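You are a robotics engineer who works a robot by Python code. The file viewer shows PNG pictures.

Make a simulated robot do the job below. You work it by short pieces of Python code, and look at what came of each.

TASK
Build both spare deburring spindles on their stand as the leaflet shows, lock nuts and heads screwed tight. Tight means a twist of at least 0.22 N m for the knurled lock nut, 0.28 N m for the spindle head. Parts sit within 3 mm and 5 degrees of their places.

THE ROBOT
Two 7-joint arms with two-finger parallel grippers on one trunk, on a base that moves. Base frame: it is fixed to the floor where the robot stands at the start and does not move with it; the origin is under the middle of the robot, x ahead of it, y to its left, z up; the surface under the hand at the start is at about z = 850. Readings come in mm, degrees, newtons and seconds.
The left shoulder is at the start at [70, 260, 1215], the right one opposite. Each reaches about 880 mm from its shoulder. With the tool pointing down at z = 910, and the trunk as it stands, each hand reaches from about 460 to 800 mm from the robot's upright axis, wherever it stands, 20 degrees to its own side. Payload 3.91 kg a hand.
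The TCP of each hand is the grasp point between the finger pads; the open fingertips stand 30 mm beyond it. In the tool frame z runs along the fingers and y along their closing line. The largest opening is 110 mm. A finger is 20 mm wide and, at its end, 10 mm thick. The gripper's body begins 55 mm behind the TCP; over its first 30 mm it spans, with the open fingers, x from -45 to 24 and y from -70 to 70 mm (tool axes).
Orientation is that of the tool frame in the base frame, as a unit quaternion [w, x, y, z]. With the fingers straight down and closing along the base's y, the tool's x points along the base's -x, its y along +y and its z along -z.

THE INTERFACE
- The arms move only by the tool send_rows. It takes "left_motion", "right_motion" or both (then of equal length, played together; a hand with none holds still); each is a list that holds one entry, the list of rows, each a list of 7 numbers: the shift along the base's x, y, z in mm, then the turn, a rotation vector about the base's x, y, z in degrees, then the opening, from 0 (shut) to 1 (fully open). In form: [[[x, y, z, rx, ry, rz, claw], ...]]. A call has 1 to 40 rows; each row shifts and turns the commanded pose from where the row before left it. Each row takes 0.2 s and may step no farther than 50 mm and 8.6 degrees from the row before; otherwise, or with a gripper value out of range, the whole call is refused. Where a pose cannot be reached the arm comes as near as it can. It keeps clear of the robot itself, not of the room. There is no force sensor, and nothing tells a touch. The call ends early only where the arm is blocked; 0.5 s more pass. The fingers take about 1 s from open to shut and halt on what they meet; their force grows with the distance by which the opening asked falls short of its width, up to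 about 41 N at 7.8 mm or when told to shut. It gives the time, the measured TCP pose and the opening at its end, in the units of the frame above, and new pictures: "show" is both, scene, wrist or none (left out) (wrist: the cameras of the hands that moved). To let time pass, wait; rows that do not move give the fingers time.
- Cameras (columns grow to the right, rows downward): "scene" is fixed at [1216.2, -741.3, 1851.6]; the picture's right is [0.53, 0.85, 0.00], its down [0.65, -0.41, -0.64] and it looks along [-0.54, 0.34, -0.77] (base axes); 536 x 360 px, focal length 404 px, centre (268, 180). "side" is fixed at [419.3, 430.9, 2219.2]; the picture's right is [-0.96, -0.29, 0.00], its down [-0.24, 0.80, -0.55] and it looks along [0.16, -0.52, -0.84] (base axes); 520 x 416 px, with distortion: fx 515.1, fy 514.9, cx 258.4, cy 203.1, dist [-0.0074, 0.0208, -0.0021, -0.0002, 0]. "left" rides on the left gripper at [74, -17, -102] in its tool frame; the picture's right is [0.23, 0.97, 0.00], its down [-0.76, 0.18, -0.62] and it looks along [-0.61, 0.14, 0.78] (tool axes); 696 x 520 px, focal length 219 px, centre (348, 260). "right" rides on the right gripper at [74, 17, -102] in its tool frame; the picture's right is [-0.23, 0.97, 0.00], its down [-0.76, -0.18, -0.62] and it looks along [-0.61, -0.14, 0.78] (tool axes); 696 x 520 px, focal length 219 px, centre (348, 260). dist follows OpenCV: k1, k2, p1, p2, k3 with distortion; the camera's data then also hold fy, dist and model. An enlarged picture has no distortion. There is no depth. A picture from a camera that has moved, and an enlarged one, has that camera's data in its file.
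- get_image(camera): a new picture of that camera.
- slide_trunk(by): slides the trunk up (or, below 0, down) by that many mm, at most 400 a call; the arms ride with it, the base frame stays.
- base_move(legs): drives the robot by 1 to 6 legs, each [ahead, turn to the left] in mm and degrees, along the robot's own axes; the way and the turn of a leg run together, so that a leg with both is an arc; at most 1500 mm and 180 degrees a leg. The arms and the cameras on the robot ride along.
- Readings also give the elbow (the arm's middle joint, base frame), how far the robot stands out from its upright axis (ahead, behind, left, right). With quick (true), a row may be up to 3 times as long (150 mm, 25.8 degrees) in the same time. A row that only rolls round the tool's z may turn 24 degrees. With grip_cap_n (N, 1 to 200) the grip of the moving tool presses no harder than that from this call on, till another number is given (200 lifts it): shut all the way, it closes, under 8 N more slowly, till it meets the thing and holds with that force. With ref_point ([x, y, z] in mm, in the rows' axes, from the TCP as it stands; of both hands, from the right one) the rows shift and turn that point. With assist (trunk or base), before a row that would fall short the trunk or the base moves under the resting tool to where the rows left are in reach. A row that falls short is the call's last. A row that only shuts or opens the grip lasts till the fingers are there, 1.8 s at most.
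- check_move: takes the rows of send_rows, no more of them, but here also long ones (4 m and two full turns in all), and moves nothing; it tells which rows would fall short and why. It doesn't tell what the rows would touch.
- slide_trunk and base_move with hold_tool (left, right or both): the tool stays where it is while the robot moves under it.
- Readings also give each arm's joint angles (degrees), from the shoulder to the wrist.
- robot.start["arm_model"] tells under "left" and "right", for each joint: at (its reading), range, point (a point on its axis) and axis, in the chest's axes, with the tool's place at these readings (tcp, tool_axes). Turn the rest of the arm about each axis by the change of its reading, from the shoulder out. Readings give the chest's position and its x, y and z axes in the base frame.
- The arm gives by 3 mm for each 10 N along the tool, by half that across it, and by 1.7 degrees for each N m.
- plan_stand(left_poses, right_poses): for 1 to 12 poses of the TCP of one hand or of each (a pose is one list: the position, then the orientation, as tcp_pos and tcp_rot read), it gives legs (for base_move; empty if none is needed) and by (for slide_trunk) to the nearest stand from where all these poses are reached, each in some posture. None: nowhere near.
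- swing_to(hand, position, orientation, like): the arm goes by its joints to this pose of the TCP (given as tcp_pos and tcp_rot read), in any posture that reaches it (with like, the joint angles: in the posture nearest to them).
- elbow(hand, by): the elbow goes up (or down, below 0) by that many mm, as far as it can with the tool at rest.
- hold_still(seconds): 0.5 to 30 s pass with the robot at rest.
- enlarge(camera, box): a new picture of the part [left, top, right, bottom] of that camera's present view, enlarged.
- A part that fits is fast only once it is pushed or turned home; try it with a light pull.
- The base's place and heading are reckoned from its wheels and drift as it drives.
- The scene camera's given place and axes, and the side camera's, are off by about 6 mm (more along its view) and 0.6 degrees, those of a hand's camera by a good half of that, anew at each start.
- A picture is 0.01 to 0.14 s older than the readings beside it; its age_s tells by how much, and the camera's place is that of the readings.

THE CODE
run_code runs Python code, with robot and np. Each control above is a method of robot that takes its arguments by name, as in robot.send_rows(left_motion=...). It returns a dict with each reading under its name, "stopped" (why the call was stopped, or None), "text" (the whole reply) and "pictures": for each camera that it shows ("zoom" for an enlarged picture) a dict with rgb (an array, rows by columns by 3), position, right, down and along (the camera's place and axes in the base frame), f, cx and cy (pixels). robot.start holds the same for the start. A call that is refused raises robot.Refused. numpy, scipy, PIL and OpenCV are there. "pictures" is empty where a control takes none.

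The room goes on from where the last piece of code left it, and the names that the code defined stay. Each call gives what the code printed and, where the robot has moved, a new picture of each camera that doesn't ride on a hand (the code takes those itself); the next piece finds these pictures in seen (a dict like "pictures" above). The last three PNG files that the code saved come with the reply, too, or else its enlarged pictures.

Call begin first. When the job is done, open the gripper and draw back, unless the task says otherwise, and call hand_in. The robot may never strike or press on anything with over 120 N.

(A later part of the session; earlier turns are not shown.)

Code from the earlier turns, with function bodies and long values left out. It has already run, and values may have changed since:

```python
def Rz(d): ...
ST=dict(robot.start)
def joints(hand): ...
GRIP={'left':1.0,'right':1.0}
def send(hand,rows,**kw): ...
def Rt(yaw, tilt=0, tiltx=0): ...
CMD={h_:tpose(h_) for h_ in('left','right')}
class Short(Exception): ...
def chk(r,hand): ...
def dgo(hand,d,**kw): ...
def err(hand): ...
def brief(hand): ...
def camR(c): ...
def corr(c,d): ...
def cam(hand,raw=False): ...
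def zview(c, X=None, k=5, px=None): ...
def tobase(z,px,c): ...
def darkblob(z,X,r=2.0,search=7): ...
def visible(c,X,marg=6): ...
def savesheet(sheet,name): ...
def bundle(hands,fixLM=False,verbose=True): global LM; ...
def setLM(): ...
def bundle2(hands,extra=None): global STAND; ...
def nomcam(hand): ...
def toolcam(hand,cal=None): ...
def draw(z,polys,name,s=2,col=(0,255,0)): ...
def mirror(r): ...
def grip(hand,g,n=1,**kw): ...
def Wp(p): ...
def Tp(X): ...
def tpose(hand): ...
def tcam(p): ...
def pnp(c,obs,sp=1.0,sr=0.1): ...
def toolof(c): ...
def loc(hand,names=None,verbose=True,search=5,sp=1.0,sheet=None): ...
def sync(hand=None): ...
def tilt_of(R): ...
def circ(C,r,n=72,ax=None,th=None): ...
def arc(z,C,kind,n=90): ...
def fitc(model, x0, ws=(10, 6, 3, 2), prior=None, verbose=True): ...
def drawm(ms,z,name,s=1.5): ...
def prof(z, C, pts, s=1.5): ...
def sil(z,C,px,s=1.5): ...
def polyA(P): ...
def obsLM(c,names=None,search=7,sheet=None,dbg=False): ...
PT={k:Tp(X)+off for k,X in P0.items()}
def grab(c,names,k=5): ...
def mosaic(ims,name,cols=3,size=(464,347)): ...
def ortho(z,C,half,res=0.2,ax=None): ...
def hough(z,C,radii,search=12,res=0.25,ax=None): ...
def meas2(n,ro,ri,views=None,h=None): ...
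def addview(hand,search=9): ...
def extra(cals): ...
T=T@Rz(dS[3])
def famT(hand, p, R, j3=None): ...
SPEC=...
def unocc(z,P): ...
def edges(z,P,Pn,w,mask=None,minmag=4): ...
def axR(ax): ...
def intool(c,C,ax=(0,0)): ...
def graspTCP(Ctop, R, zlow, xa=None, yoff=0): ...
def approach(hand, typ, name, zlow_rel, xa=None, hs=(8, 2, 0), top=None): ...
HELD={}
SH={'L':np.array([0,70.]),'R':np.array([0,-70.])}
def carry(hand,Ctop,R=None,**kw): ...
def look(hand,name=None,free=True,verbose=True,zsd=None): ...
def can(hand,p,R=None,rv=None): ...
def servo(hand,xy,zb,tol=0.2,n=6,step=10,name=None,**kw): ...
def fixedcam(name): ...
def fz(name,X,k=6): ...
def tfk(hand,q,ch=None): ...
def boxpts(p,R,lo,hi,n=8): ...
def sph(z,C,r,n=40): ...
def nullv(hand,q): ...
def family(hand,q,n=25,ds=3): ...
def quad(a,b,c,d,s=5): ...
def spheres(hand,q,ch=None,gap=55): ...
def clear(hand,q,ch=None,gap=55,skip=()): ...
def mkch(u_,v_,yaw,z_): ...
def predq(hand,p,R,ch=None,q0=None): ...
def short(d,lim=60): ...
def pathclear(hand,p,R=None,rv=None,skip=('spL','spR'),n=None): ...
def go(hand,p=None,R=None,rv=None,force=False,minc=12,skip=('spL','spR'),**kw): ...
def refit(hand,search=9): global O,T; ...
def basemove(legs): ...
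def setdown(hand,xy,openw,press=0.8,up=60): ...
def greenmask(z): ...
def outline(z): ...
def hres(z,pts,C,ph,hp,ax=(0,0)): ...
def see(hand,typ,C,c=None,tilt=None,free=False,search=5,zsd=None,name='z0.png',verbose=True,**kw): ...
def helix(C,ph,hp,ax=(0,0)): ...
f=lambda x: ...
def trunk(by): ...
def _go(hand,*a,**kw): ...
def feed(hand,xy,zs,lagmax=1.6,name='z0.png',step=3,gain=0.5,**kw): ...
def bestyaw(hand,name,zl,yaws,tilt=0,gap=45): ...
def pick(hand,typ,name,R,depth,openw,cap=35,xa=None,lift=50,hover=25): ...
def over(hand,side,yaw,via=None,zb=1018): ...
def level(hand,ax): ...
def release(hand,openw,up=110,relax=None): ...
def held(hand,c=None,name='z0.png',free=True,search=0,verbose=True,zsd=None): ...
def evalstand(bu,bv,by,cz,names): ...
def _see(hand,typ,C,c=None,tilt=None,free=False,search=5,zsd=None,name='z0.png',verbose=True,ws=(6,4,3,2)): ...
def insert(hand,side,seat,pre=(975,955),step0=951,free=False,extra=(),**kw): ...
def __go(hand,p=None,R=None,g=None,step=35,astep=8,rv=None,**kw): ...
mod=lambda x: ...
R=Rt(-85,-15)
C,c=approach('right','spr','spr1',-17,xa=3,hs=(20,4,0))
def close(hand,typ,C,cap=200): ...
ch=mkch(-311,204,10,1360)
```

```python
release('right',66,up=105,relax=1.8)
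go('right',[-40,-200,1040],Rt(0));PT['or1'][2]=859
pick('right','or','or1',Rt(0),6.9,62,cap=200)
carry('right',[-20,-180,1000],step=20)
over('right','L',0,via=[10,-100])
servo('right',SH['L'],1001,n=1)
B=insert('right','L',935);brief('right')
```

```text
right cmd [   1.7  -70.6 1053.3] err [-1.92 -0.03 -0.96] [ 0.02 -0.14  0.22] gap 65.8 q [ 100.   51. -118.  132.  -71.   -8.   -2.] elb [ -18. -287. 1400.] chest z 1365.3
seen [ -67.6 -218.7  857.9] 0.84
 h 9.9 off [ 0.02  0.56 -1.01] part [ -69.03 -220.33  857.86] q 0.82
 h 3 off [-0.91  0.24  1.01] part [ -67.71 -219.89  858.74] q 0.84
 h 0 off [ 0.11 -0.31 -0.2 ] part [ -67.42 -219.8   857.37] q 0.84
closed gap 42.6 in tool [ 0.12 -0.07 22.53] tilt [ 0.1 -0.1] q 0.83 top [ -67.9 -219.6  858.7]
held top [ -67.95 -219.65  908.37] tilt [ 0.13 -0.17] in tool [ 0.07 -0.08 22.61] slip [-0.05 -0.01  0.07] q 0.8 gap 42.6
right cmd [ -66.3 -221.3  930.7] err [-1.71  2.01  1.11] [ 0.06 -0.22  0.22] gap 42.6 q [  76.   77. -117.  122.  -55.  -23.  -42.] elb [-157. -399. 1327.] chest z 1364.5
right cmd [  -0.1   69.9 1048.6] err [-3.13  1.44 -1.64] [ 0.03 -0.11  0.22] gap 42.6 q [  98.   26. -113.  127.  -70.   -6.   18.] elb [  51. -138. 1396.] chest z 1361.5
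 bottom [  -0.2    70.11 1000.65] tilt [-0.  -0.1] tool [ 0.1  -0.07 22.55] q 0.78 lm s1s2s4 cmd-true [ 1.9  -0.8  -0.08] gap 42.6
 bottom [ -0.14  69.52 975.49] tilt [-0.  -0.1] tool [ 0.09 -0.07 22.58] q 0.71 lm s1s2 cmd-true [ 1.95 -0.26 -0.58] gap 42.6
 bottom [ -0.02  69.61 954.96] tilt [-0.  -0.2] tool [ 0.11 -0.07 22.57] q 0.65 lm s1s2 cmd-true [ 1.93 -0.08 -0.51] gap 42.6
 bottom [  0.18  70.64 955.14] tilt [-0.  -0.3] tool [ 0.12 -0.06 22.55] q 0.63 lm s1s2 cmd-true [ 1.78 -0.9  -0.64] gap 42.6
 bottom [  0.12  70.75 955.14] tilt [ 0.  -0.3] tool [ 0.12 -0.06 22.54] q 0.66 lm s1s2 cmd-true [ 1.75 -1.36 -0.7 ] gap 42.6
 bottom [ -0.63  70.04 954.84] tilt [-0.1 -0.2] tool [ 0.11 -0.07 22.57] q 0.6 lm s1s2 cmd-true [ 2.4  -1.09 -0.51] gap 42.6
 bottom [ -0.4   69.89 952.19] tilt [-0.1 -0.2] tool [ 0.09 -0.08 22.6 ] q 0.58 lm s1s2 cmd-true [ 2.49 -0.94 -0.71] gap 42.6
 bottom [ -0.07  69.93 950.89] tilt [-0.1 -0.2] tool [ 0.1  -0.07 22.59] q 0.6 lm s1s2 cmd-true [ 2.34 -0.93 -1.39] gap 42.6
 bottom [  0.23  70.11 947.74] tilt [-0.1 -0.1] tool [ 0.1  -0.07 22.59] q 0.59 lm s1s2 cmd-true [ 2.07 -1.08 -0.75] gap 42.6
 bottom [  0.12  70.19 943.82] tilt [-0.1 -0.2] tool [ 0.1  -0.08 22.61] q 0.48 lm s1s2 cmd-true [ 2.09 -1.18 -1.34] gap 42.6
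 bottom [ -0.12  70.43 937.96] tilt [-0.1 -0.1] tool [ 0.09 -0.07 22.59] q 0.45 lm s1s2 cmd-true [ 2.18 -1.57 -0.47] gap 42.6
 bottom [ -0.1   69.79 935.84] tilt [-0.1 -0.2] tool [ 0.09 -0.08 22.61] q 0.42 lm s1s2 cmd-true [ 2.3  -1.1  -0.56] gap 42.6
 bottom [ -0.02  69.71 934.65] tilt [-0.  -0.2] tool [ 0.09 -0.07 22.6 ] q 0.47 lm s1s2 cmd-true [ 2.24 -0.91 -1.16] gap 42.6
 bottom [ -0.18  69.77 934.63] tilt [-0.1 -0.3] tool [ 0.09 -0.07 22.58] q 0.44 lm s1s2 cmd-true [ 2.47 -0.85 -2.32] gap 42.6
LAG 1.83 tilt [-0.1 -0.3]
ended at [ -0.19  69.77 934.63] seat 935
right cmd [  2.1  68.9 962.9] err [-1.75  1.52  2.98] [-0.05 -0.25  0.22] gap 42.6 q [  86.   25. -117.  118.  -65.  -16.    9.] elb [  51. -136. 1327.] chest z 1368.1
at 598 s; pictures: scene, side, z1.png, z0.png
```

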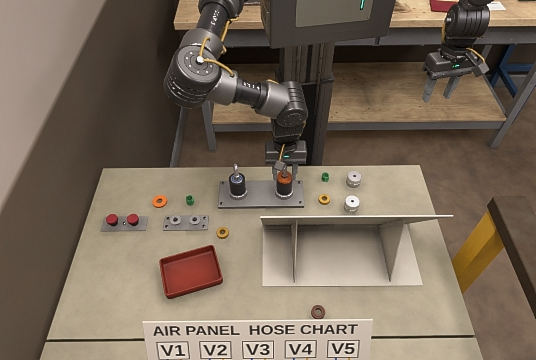

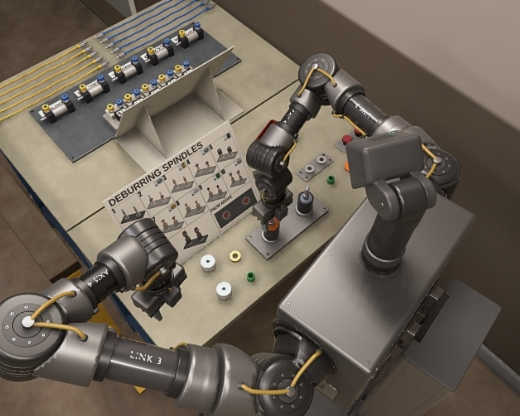

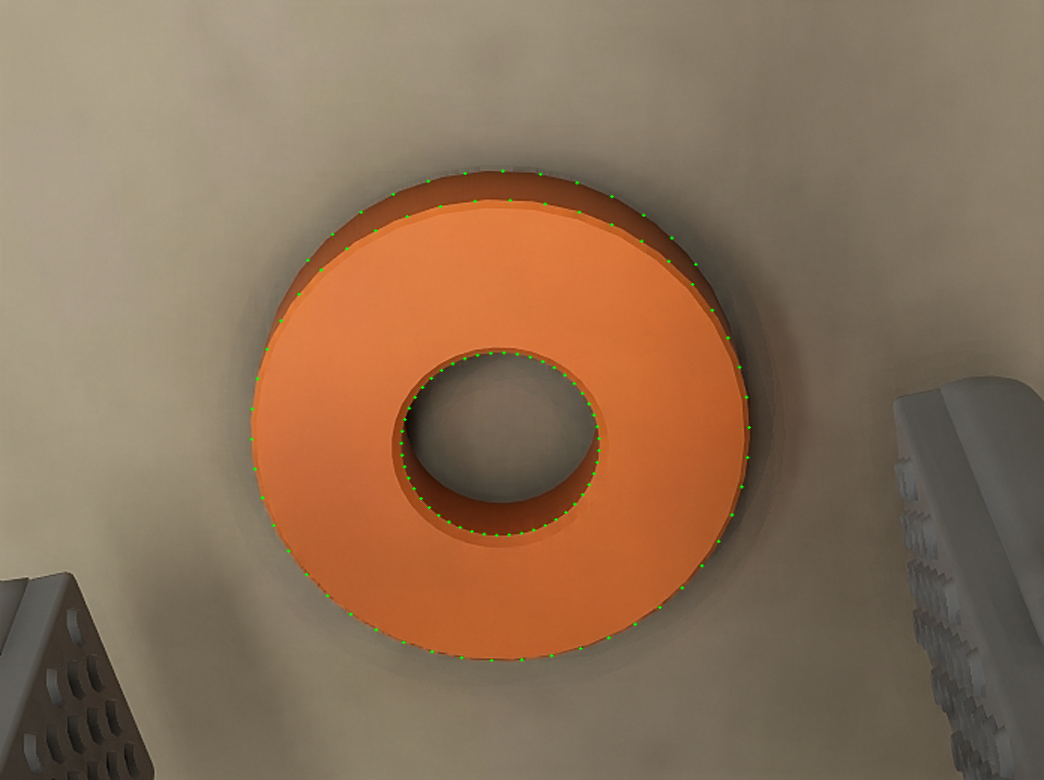

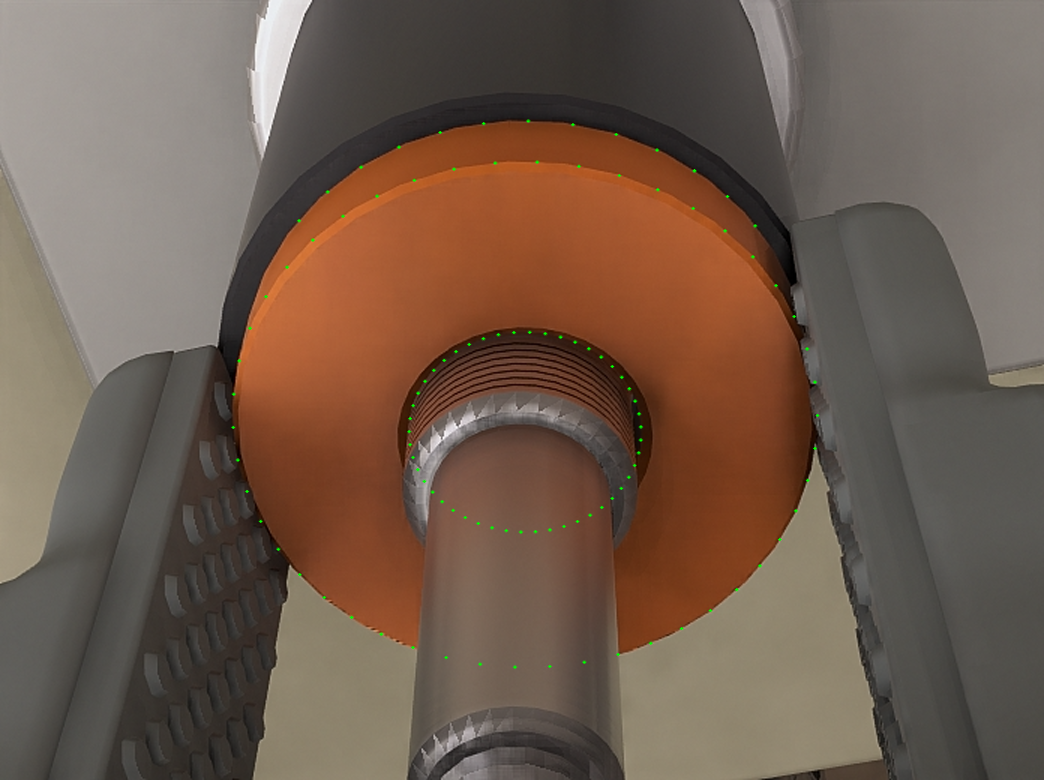

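```python
release('right',60,up=85,relax=1.5)
go('right',[10,-200,1050],Rt(0));go('right',[22,-300,985]);PT['or2'][2]=859
pick('right','or','or2',Rt(0),6.9,62,cap=200)
carry('right',[15,-200,1000],step=20)
over('right','R',0)
servo('right',SH['R'],1001,n=1)
B=insert('right','R',935);brief('right')
```

```text
right cmd [   2.1   68.9 1049.4] err [-2.63  3.68  0.88] [ 0.06 -0.22  0.22] gap 59.6 q [  96.   27. -112.  126.  -71.   -7.   17.] elb [  50. -142. 1395.] chest z 1368.0
seen [  21.4 -308.3  857.1] 0.83
 h 9.9 off [-0.29  1.76  0.15] part [  21.64 -308.42  857.96] q 0.87
 h 3 off [ 0.44 -0.15  0.1 ] part [  20.16 -308.5   858.84] q 0.85
 h 0 off [-0.01 -0.23 -0.22] part [  22.34 -308.8   857.84] q 0.85
closed gap 41.3 in tool [ 0.9  -0.08 22.35] tilt [-0.   0.1] q 0.79 top [  22.3 -308.9  858.6]
held top [  21.55 -307.69  909.87] tilt [-0.01  0.17] in tool [ 0.87 -0.08 22.42] slip [-0.03 -0.01  0.07] q 0.76 gap 41.3
right cmd [  23.2 -310.3  930.6] err [-3.15  2.51  0.64] [ 0.14 -0.08  0.11] gap 41.3 q [  81.   76. -116.   98.  -55.   -7.  -61.] elb [-147. -396. 1333.] chest z 1366.7
right cmd [  -0.9  -70.1 1048.4] err [-2.37  0.9   0.65] [0.   0.   0.11] gap 41.3 q [  99.   51. -116.  133.  -72.   -9.   -2.] elb [ -19. -289. 1392.] chest z 1365.3
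 bottom [  -0.49  -70.77 1000.83] tilt [0.1 0.2] tool [ 0.89 -0.08 22.38] q 0.79 lm s1s2s3w1 cmd-true [ 2.51 -0.85 -1.1 ] gap 41.3
 bottom [ -0.05 -70.53 974.84] tilt [0.  0.1] tool [ 0.89 -0.08 22.38] q 0.69 lm s1s2s3w1 cmd-true [ 2.33 -0.68 -0.98] gap 41.3
 bottom [  0.68 -70.53 955.14] tilt [-0.1  0.1] tool [ 0.88 -0.08 22.43] q 0.63 lm s1s2s3w1 cmd-true [ 1.62 -0.4  -1.12] gap 41.3
 bottom [ -0.09 -70.31 955.25] tilt [-0.  0.] tool [ 0.91 -0.07 22.36] q 0.61 lm s1s2s3w1 cmd-true [ 2.07 -0.33 -1.23] gap 41.3
 bottom [ -0.26 -70.39 955.17] tilt [-0.   0.1] tool [ 0.89 -0.08 22.39] q 0.61 lm s1s2s3w1 cmd-true [ 2.25 -0.08 -1.3 ] gap 41.3
 bottom [ -0.21 -69.56 954.96] tilt [-0.   0.1] tool [ 0.89 -0.08 22.4 ] q 0.6 lm s1s2s3w1 cmd-true [ 2.34 -0.68 -1.19] gap 41.3
 bottom [  0.08 -69.47 952.22] tilt [-0.   0.1] tool [ 0.9  -0.07 22.38] q 0.62 lm s1s2s3w1 cmd-true [ 2.16 -1.   -1.42] gap 41.3
 bottom [  0.14 -69.42 949.97] tilt [-0.   0.1] tool [ 0.9  -0.08 22.38] q 0.6 lm s1s2s3w1 cmd-true [ 2.04 -1.32 -1.17] gap 41.3
 bottom [ -0.17 -69.97 947.36] tilt [0.  0.1] tool [ 0.91 -0.08 22.38] q 0.63 lm s1s2s3w1 cmd-true [ 2.32 -1.04 -1.05] gap 41.3
 bottom [  0.16 -70.28 943.8 ] tilt [0.1 0.1] tool [ 0.9  -0.08 22.41] q 0.48 lm s1s2s3w1 cmd-true [ 2.06 -0.7  -2.02] gap 41.3
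 bottom [ -0.15 -70.29 938.21] tilt [-0.   0.1] tool [ 0.89 -0.07 22.41] q 0.4 lm s1s2s3w1 cmd-true [ 2.29 -0.61 -1.43] gap 41.3
 bottom [ -0.14 -70.14 937.01] tilt [-0.1  0.1] tool [ 0.88 -0.08 22.41] q 0.39 lm s1s2s3w1 cmd-true [ 2.33 -0.62 -2.43] gap 41.3
 bottom [  0.04 -70.16 934.65] tilt [-0.   0.1] tool [ 0.87 -0.07 22.45] q 0.46 lm s1s2s3w1 cmd-true [ 2.21 -0.54 -1.91] gap 41.3
 bottom [ -0.09 -70.25 934.67] tilt [-0.  0.] tool [ 0.89 -0.07 22.4 ] q 0.41 lm s1s2s3w1 cmd-true [ 2.37 -0.34 -3.09] gap 41.3
LAG 1.87 tilt [-0.  0.]
ended at [ -0.11 -70.25 934.67] seat 935
right cmd [  1.4 -70.7 962. ] err [-1.79  2.1   2.28] [ 0.03 -0.11  0.22] gap 41.3 q [  88.   49. -120.  124.  -64.  -18.  -10.] elb [ -13. -277. 1333.] chest z 1355.3
at 625 s; pictures: scene, side, z1.png, z0.png
```

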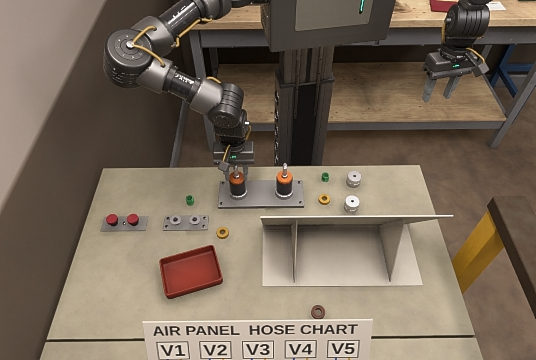

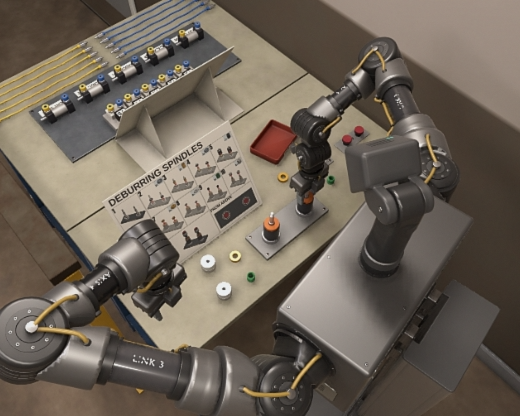

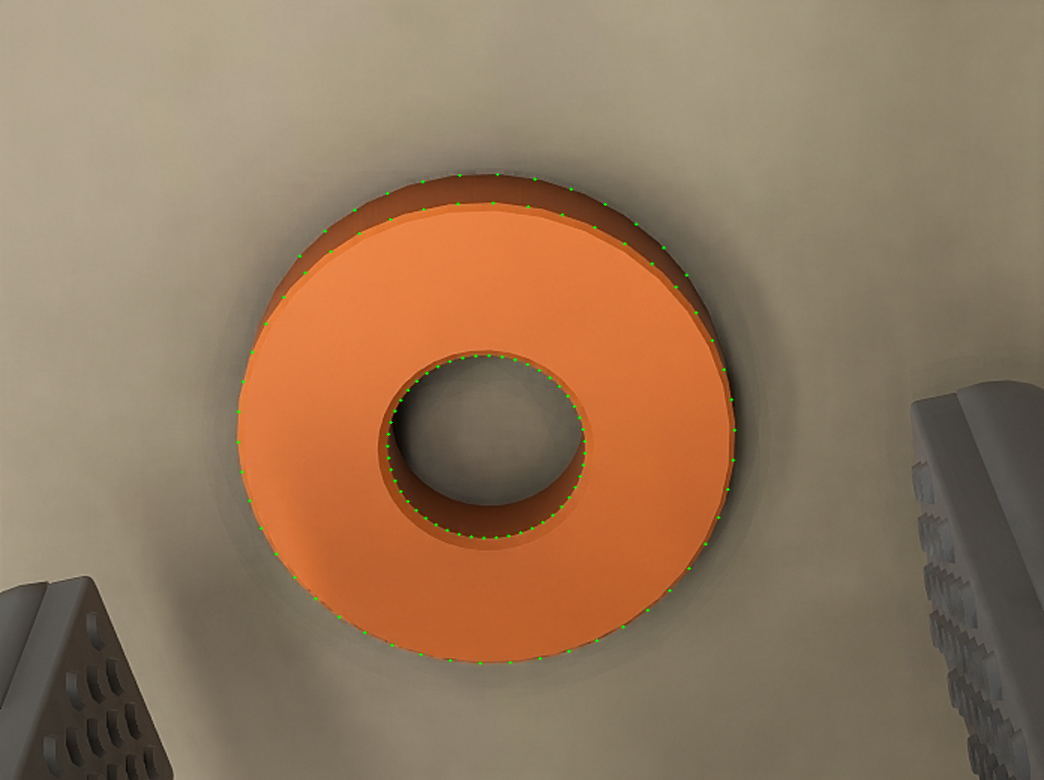

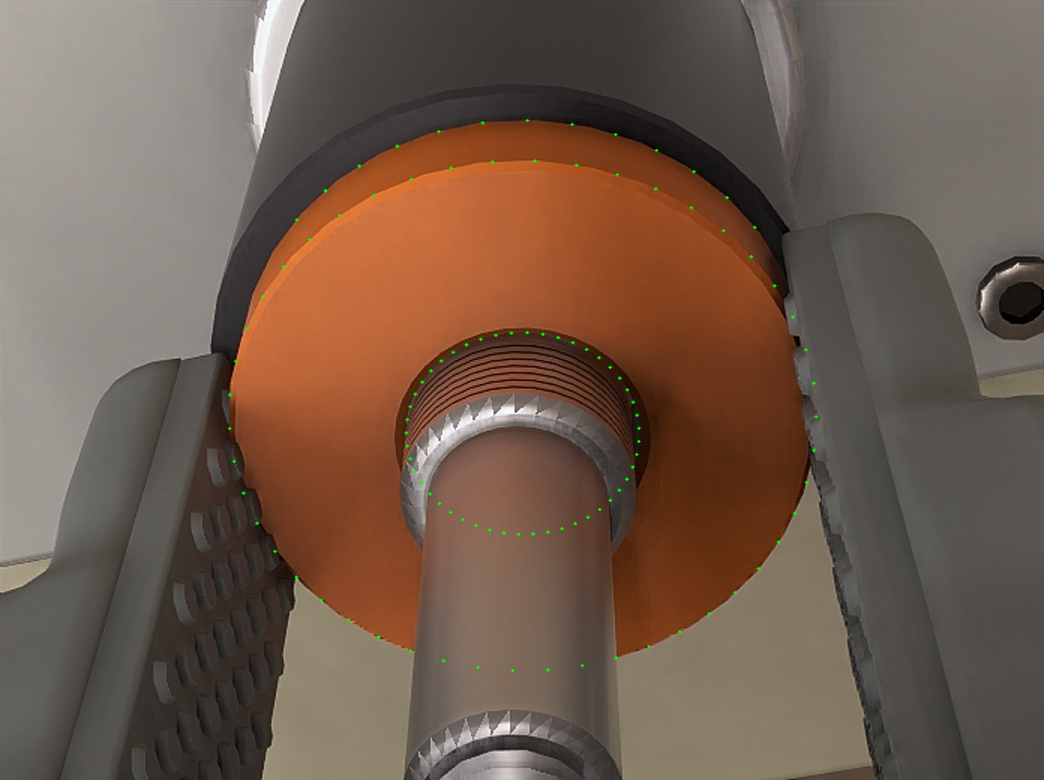

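```python
release('right',60,up=85,relax=1.5)
go('right',[100,-120,1040],Rt(0));go('right',[138,-110,980]);PT['nut1'][2]=863
SPEC['nut']['ro']=17.2
pick('right','nut','nut1',Rt(0),9.5,52,cap=200)
carry('right',[100,-105,1000],step=20)
over('right','R',0)
servo('right',SH['R'],1001,n=1)
B,ax=look('right');
if np.hypot(*ax)>0.25:level('right',ax)
servo('right',SH['R'],975,n=1);servo('right',SH['R'],954,n=5,tol=0.25)
feed('right',SH['R'],[952,951,950,949,948,947,946,945,944],step=2,free=False)
```

```text
right cmd [   1.4  -70.7 1048.5] err [-3.54  1.13  0.38] [ 0.03 -0.11  0.22] gap 59.3 q [ 100.   52. -115.  133.  -73.   -7.   -2.] elb [ -22. -293. 1386.] chest z 1355.3
seen [ 137.2 -110.8  861.4] 0.74
 h 12.5 off [-0.82 -0.11  2.05] part [ 137.04 -109.3   861.48] q 0.78
 h 3 off [ 0.2  -0.86 -0.39] part [ 137.47 -109.49  863.23] q 0.83
 h 0 off [0.18 0.37 0.55] part [ 138.06 -109.34  862.55] q 0.83
closed gap 32.9 in tool [-0.49 -0.06 20.76] tilt [-0.1  0.2] q 0.79 top [ 137.3 -108.9  862.4]
held top [ 136.2  -108.95  912.62] tilt [-0.13  0.14] in tool [-0.39 -0.01 20.58] slip [ 0.1   0.05 -0.17] q 0.67 gap 32.9
right cmd [ 140.1 -110.5  932.4] err [-2.93  0.76  0.93] [ 0.06 -0.22  0.22] gap 32.9 q [  86.   45. -119.   90.  -58.   -3.  -36.] elb [   1. -255. 1324.] chest z 1358.4
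right cmd [   0.4  -70.  1050.6] err [-4.53  0.96  0.18] [ 0.03 -0.11  0.22] gap 32.9 q [ 100.   51. -117.  133.  -72.   -8.   -2.] elb [ -19. -289. 1393.] chest z 1361.7
 bottom [   0.65  -70.13 1001.63] tilt [-0.   0.2] tool [-0.38 -0.01 20.58] q 0.72 lm s1s2s3w1 cmd-true [ 2.59  0.12 -1.08] gap 32.9
 bottom [   0.66  -70.13 1001.62] tilt [-0.1  0.2] tool [-0.39 -0.01 20.59] q 0.7 lm s1s2s3w1 cmd-true [ 2.57  0.11 -1.09] gap 32.9
 bottom [ -0.25 -70.47 974.4 ] tilt [-0.1  0.6] tool [-0.46 -0.02 20.65] q 0.59 lm s1s2s3w1 cmd-true [ 2.94  0.53 -0.56] gap 32.9
 bottom [  0.14 -69.66 954.12] tilt [-0.2  0.6] tool [-0.44 -0.02 20.6 ] q 0.52 lm s1s2s3w1 cmd-true [ 2.73 -0.04 -0.7 ] gap 32.9
 bottom [ -0.12 -69.42 954.22] tilt [0.2 0.9] tool [-0.52 -0.06 20.74] q 0.51 lm s1s2s3w1 cmd-true [ 2.77 -0.34 -1.  ] gap 32.9
 bottom [ -0.08 -69.53 954.27] tilt [0.  0.9] tool [-0.5  -0.05 20.71] q 0.48 lm s1s2s3w1 cmd-true [ 2.82 -0.59 -1.13] gap 32.9
 bottom [  0.15 -69.55 953.93] tilt [0.  0.8] tool [-0.51 -0.05 20.72] q 0.52 lm s1s2s3w1 cmd-true [ 2.63 -0.82 -0.94] gap 32.9
 bottom [ -0.57 -70.56 953.54] tilt [0.1 0.8] tool [-0.51 -0.06 20.72] q 0.51 lm s1s2s3w1 cmd-true [ 3.28 -0.05 -0.51] gap 32.9
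 bottom [ -0.42 -69.73 952.8 ] tilt [0.1 0.9] tool [-0.49 -0.04 20.68] q 0.49 lm s1s2s3w1 cmd-true [ 3.41 -0.61 -1.27] gap 32.9
 bottom [ -0.39 -69.86 951.24] tilt [0.1 0.9] tool [-0.51 -0.05 20.72] q 0.53 lm s1s2s3w1 cmd-true [ 3.57 -0.61 -0.76] gap 32.9
 bottom [  0.88 -70.   950.71] tilt [0.1 0.9] tool [-0.51 -0.06 20.73] q 0.49 lm s1s2s3w1 cmd-true [ 2.5  -0.52 -1.24] gap 32.9
 bottom [ -0.56 -70.1  949.22] tilt [0.1 0.8] tool [-0.52 -0.06 20.73] q 0.53 lm s1s2s3w1 cmd-true [ 3.49 -0.44 -0.75] gap 32.9
 bottom [ -0.44 -70.1  949.13] tilt [0.1 0.8] tool [-0.51 -0.05 20.72] q 0.52 lm s1s2s3w1 cmd-true [ 3.67 -0.38 -1.66] gap 32.9
 bottom [ -0.23 -69.96 947.31] tilt [0.1 0.9] tool [-0.63 -0.08 21.06] q 0.51 lm s1s2s3w1 cmd-true [ 3.52 -0.43 -1.16] gap 32.9
 bottom [ -0.22 -69.94 947.32] tilt [0.1 0.9] tool [-0.62 -0.08 21.06] q 0.54 lm s1s2s3w1 cmd-true [ 3.62 -0.48 -2.18] gap 32.9
 bottom [ -0.19 -69.94 947.36] tilt [0.1 0.9] tool [-0.61 -0.07 21.03] q 0.52 lm s1s2s3w1 cmd-true [ 3.71 -0.51 -3.18] gap 32.9
LAG 2.36 tilt [0.1 0.9]
at 649 s; pictures: scene, side, z1.png, z0.png
```

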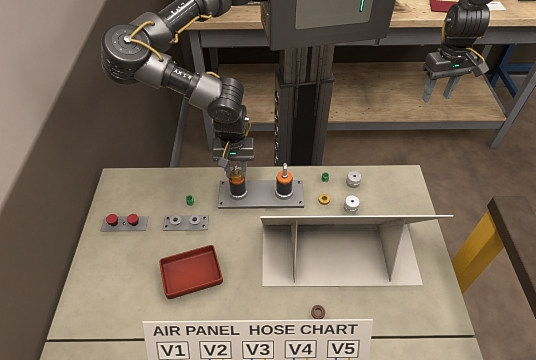

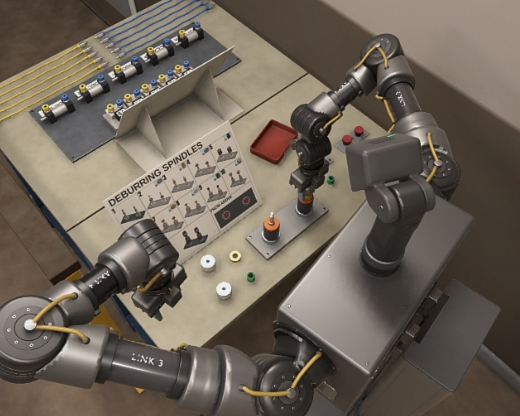

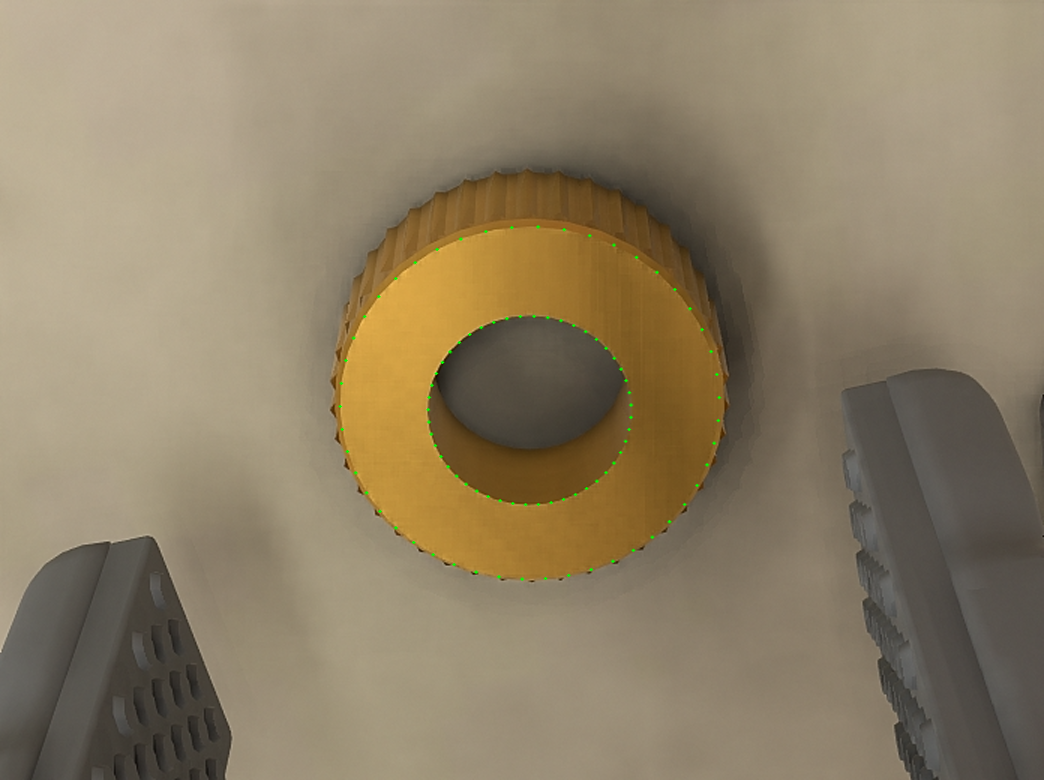

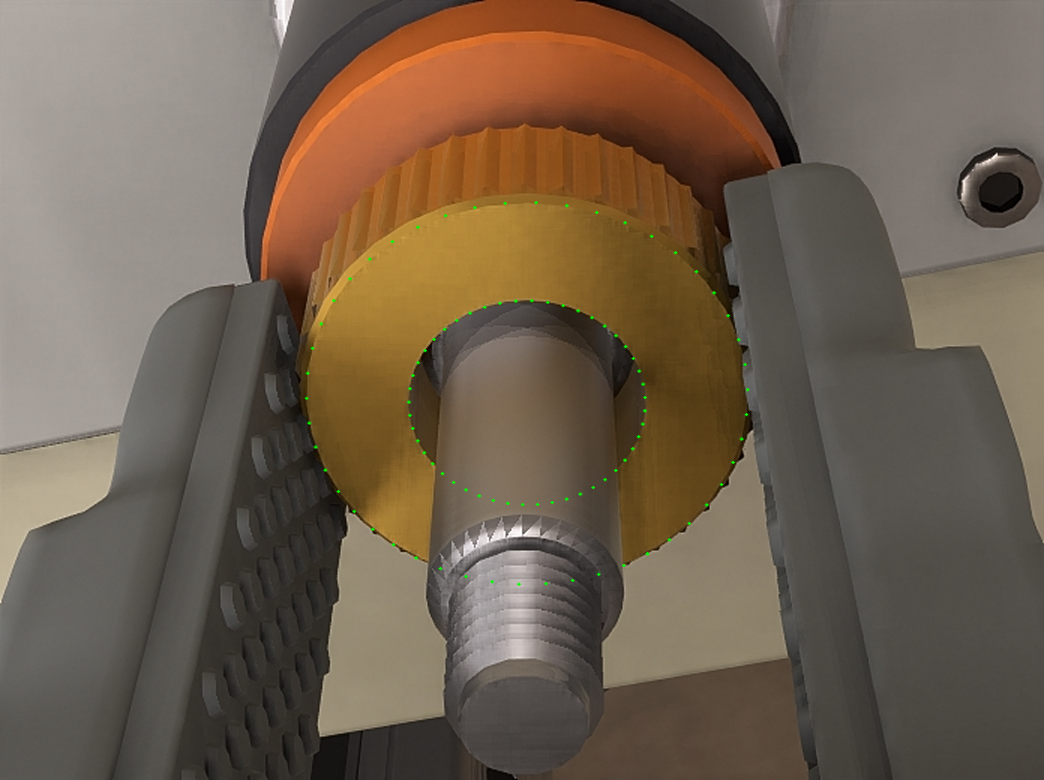

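```python
def yawof(R): return np.degrees(np.arctan2(R[1,0],R[0,0]))
def turn(hand,deg,dz=0,o=None,astep=8,d=(0,0)):
    p0,R0=CMD[hand];o=(HELD[hand][1] if hand in HELD else np.zeros(3)) if o is None else o
    o=np.array([o[0],o[1],0]);n=int(np.ceil(abs(deg)/astep));A=p0+R0@o;rows=[];pp=p0
    for i in range(1,n+1):
        Ri=Rz(deg*i/n)@R0;pi=A-Ri@o+np.array([d[0],d[1],dz])*i/n
        rows.append([*map(float,T@(pi-pp)),0.,0.,float(deg/n),float(GRIP[hand])]);pp=pi
    r=send(hand,rows);CMD[hand]=(pp,Ri);chk(r,hand);return r
def twist(hand,c=None):
    c=c or look.c;R=toolof(c)[1];return round((yawof(R)-yawof(CMD[hand][1])+180)%360-180,2)
print('twist',twist('right'))
for i in range(2):
    turn('right',-70,-0.2);look('right',name='z0.png',free=False);print('twist',twist('right'));brief('right')
```

```text
twist 0.25
 bottom [ -0.06 -69.58 946.76] tilt [0.9 0.2] tool [-0.82 -0.12 21.44] q 0.57 lm s2s3w1w2 cmd-true [ 3.73 -0.54 -3.2 ] gap 32.9
twist 0.39
right cmd [  3.8 -71.1 977. ] err [-3.69  2.14  1.76] [-0.07 -0.22  0.3 ] gap 32.9 q [  88.   50. -117.  125.  -67.  -17.   61.] elb [ -13. -280. 1341.] chest z 1359.8
 bottom [  0.28 -69.87 946.78] tilt [ 0.5 -0.7] tool [-0.68 -0.06 21.12] q 0.54 lm s2s3w1w2w3s4 cmd-true [ 3.39 -0.42 -3.09] gap 32.9
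twist 0.19
right cmd [  3.  -70.7 976.8] err [-2.67  0.79  3.86] [-0.25 -0.04  0.05] gap 32.9 q [  88.   50. -115.  126.  -69.  -16.  132.] elb [ -14. -283. 1332.] chest z 1355.1
at 654 s; pictures: scene, side, z0.png
```

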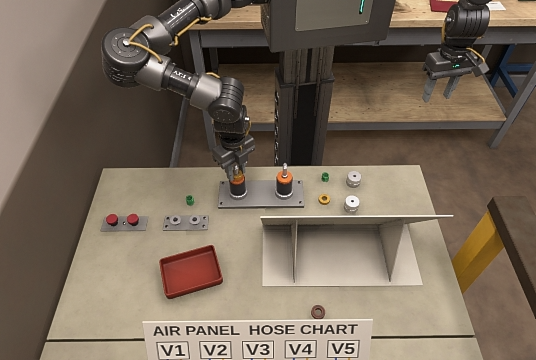

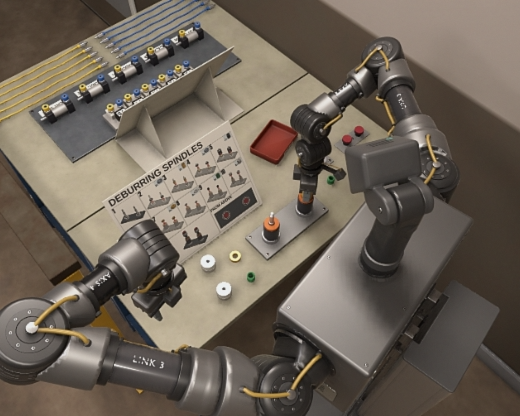

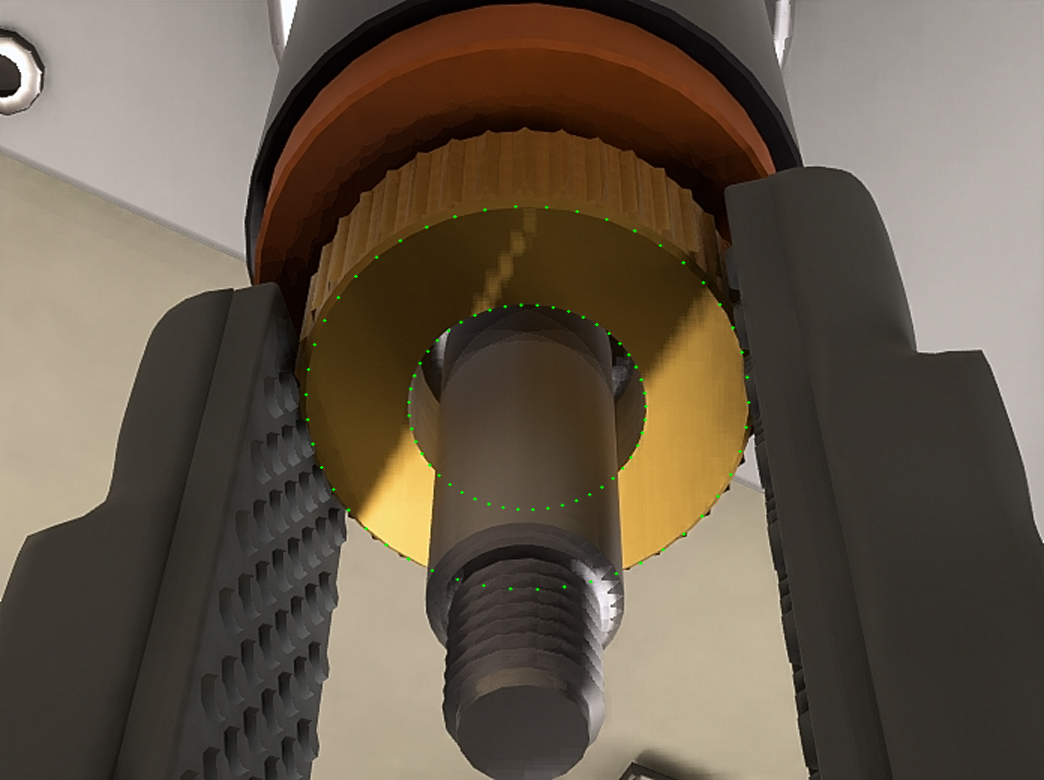

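```python
def tz(hand):
    c=loc(hand,verbose=False);look.c=c;p,R=toolof(c);print('  tool',p.round(2),'cmd-true',(CMD[hand][0]-p).round(2),'twist',twist(hand,c),'lm',''.join(c.get('obs',['NONE'])),'J7',joints(hand)[6],'gap',ST[hand+'_finger_gap']);return p
tz('right')
for d in(2.2,1.0,1.0):
    dgo('right',[0,0,d]);tz('right')
dgo('right',[0,0,-2.0]);tz('right')
```

```text
tool [ -0.43 -70.31 979.9 ] cmd-true [ 3.39 -0.42 -3.09] twist 0.19 lm s2s3w1w2w3s4 J7 132.0 gap 32.9
  tool [ -0.41 -70.32 979.89] cmd-true [ 3.38 -0.41 -0.89] twist 0.16 lm s2s3w1w2w3s4 J7 132.0 gap 32.9
  tool [ -0.42 -70.34 979.9 ] cmd-true [ 3.39 -0.39  0.1 ] twist 0.17 lm s2s3w1w2w3s4 J7 132.0 gap 32.9
  tool [ -0.42 -70.33 979.92] cmd-true [ 3.38 -0.4   1.08] twist 0.18 lm s2s3w1w2w3s4 J7 132.1 gap 32.9
  tool [ -0.4  -70.3  979.93] cmd-true [ 3.36 -0.42 -0.93] twist 0.19 lm s2s3w1w2w3s4 J7 132.0 gap 32.9
at 655 s; pictures: scene, side, 3656_zoom.png, 3657_zoom.png, 3658_zoom.png
```

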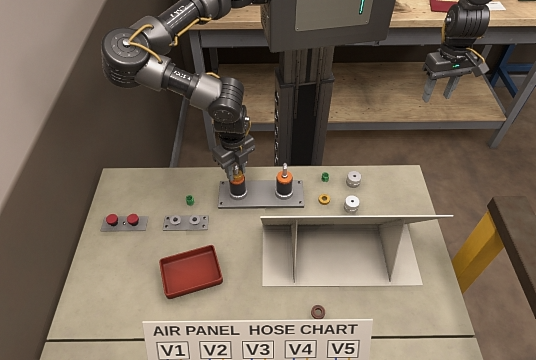

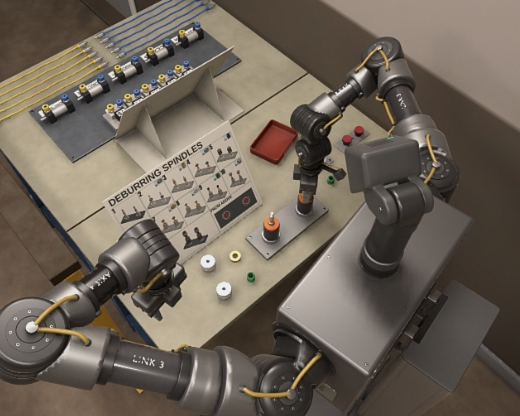

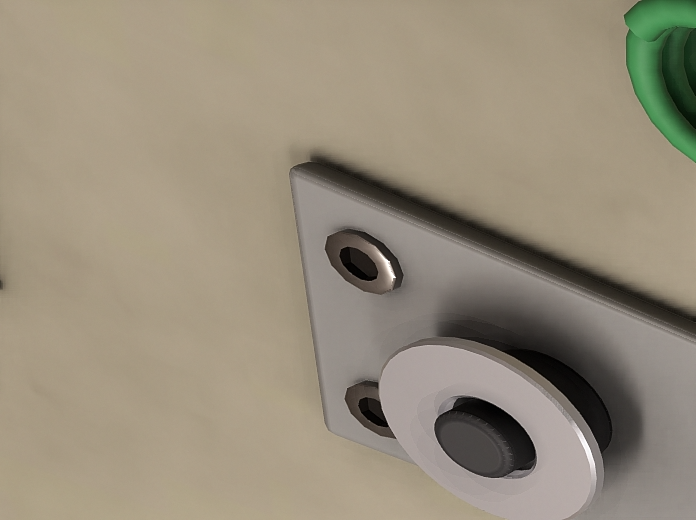

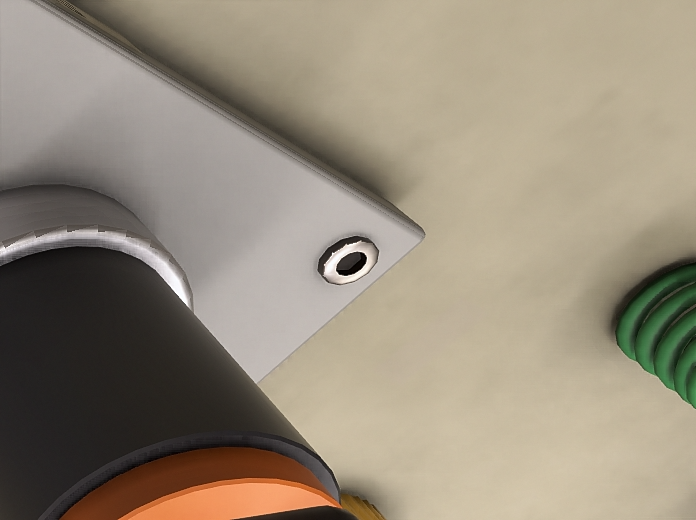

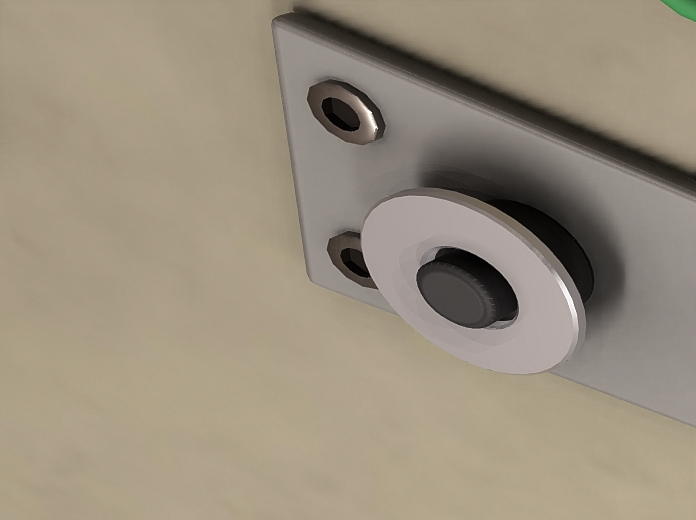

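```python
import inspect
H='right'
o_keep=HELD[H][1].copy()
grip(H,50/110);HELD.pop(H)
turn(H,140,o=o_keep);p=tz(H)
C,ax,c=see(H,'nut',np.array([0,-70,958.8]),name='z1.png',free=True)
print(C,ax)
turn(H,130,o=o_keep);p=tz(H)
C,ax,c=see(H,'nut',np.array([0,-70,958.8]),name='z2.png',free=True)
print(C,ax)
```

```text
  tool [  0.92 -70.05 980.75] cmd-true [ 3.28 -0.35 -1.75] twist 0.07 lm s1s2w1 J7 -7.5 gap 49.9
fit [  0.26 -69.4  959.4   -0.     0.71] inl 0.59 med 0.29
[  0.26 -69.4  959.4 ] [-0.    0.71]
  tool [ -0.2  -69.01 980.04] cmd-true [ 3.34 -0.77 -1.04] twist 0.35 lm s3w1w2 J7 -138.5 gap 49.9
fit [  1.7  -70.34 958.8   -0.68  -0.18] inl 0.57 med 0.34
[  1.7  -70.34 958.8 ] [-0.68 -0.18]
at 663 s; pictures: scene, side, z1.png, z2.png
```

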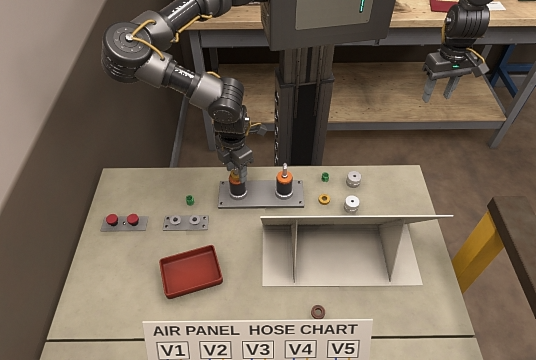

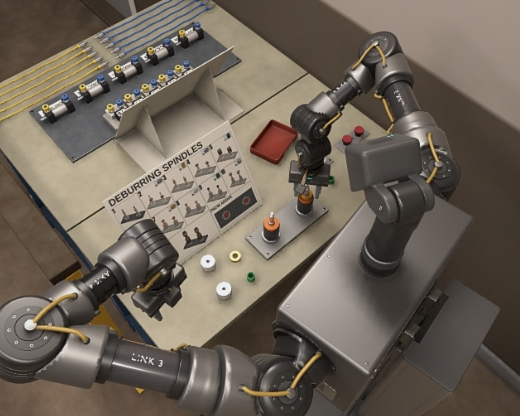

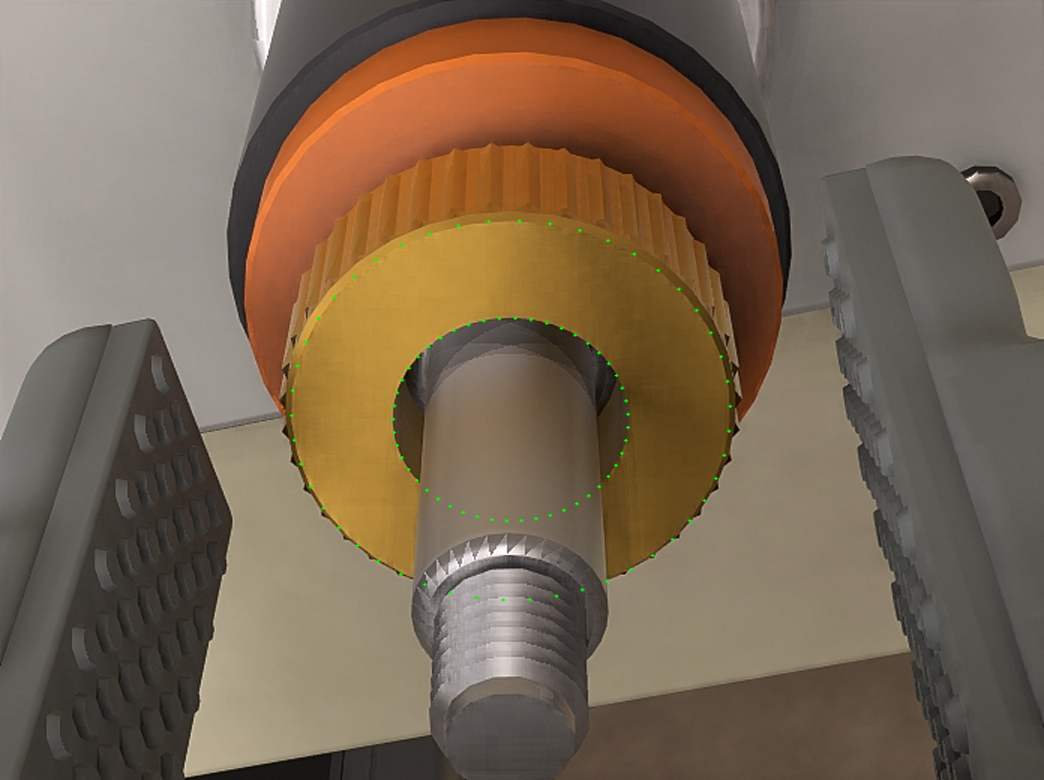

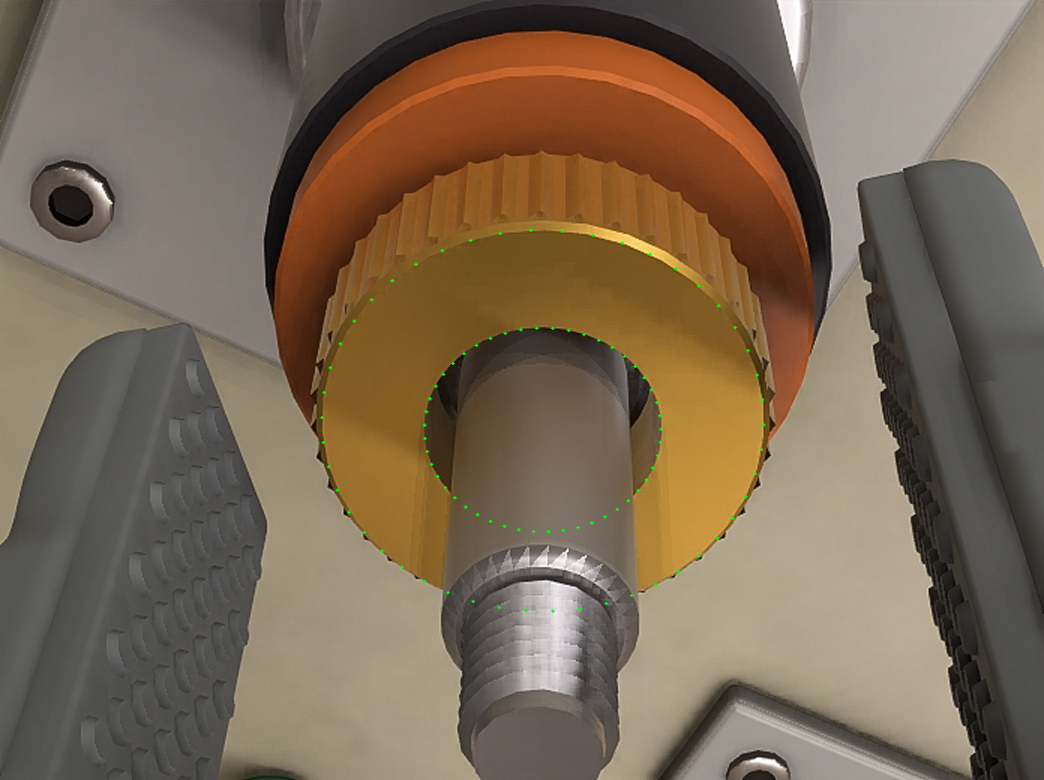

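```python
def centre(hand,typ,C0,otool,n=3,tol=0.35):
    for i in range(n):
        C,ax,c=see(hand,typ,C0,name=None,verbose=False,search=3);p,R=toolof(c)
        d=C-(p+R@np.array(otool));print('  centre: part',C.round(2),'off',d.round(2),'q',round(fitc.q,2))
        if np.abs(d).max()<tol or fitc.q<0.3 or i==n-1:break
        dgo(hand,d*(1 if np.abs(d).max()>1 else 0.7),step=8)
    return C
C=centre(H,'nut',np.array([0,-70,958.8]),[-0.3,0,21.0])
close(H,'nut',C,200);tz(H)
for k in range(3):
    turn(H,-90,dz=-0.3);B,ax=look(H,name='z%d.png'%k,free=False);tz(H)
```

```text
centre: part [  1.67 -70.26 958.84] off [ 0.18 -0.69 -0.06] q 0.57
  centre: part [  1.64 -70.25 958.84] off [ 0.27 -0.51 -0.36] q 0.55
  centre: part [  0.79 -69.05 959.21] off [-0.05  0.24 -0.39] q 0.6
closed gap 32.8 in tool [ 0.13 -0.03 21.15] tilt [ 0.1 -0.1] q 0.5 top [  0.8 -68.9 959.3]
  tool [  0.33 -70.03 980.26] cmd-true [ 3.12 -0.59 -1.54] twist 0.17 lm s3w1 J7 -138.6 gap 32.8
 bottom [  0.37 -70.09 947.45] tilt [ 0.1 -0. ] tool [ 0.17 -0.03 21.07] q 0.56 lm s2w1w2w4 cmd-true [ 3.04 -0.25 -2.1 ] gap 32.8
  tool [  0.23 -70.42 980.52] cmd-true [ 3.04 -0.24 -2.11] twist 0.21 lm s2w1w2w4 J7 -49.0 gap 32.8
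 bottom [ -0.08 -69.85 946.26] tilt [0.2 0.4] tool [-0.08 -0.08 21.45] q 0.57 lm s1s2s3 cmd-true [ 3.22 -0.36 -1.59] gap 32.8
  tool [  0.04 -70.06 979.71] cmd-true [ 3.22 -0.36 -1.6 ] twist 0.4 lm s1s2s3 J7 41.0 gap 32.8
 bottom [  0.04 -69.93 946.11] tilt [0.3 0.1] tool [-0.01 -0.04 21.31] q 0.52 lm s2s3w1w2w3s4 cmd-true [ 3.09 -0.32 -1.61] gap 32.8
  tool [  0.05 -69.97 979.42] cmd-true [ 3.1  -0.31 -1.61] twist 0.13 lm s2s3w1w2w3s4 J7 131.5 gap 32.8
at 674 s; pictures: scene, side, z0.png, z1.png, z2.png
```

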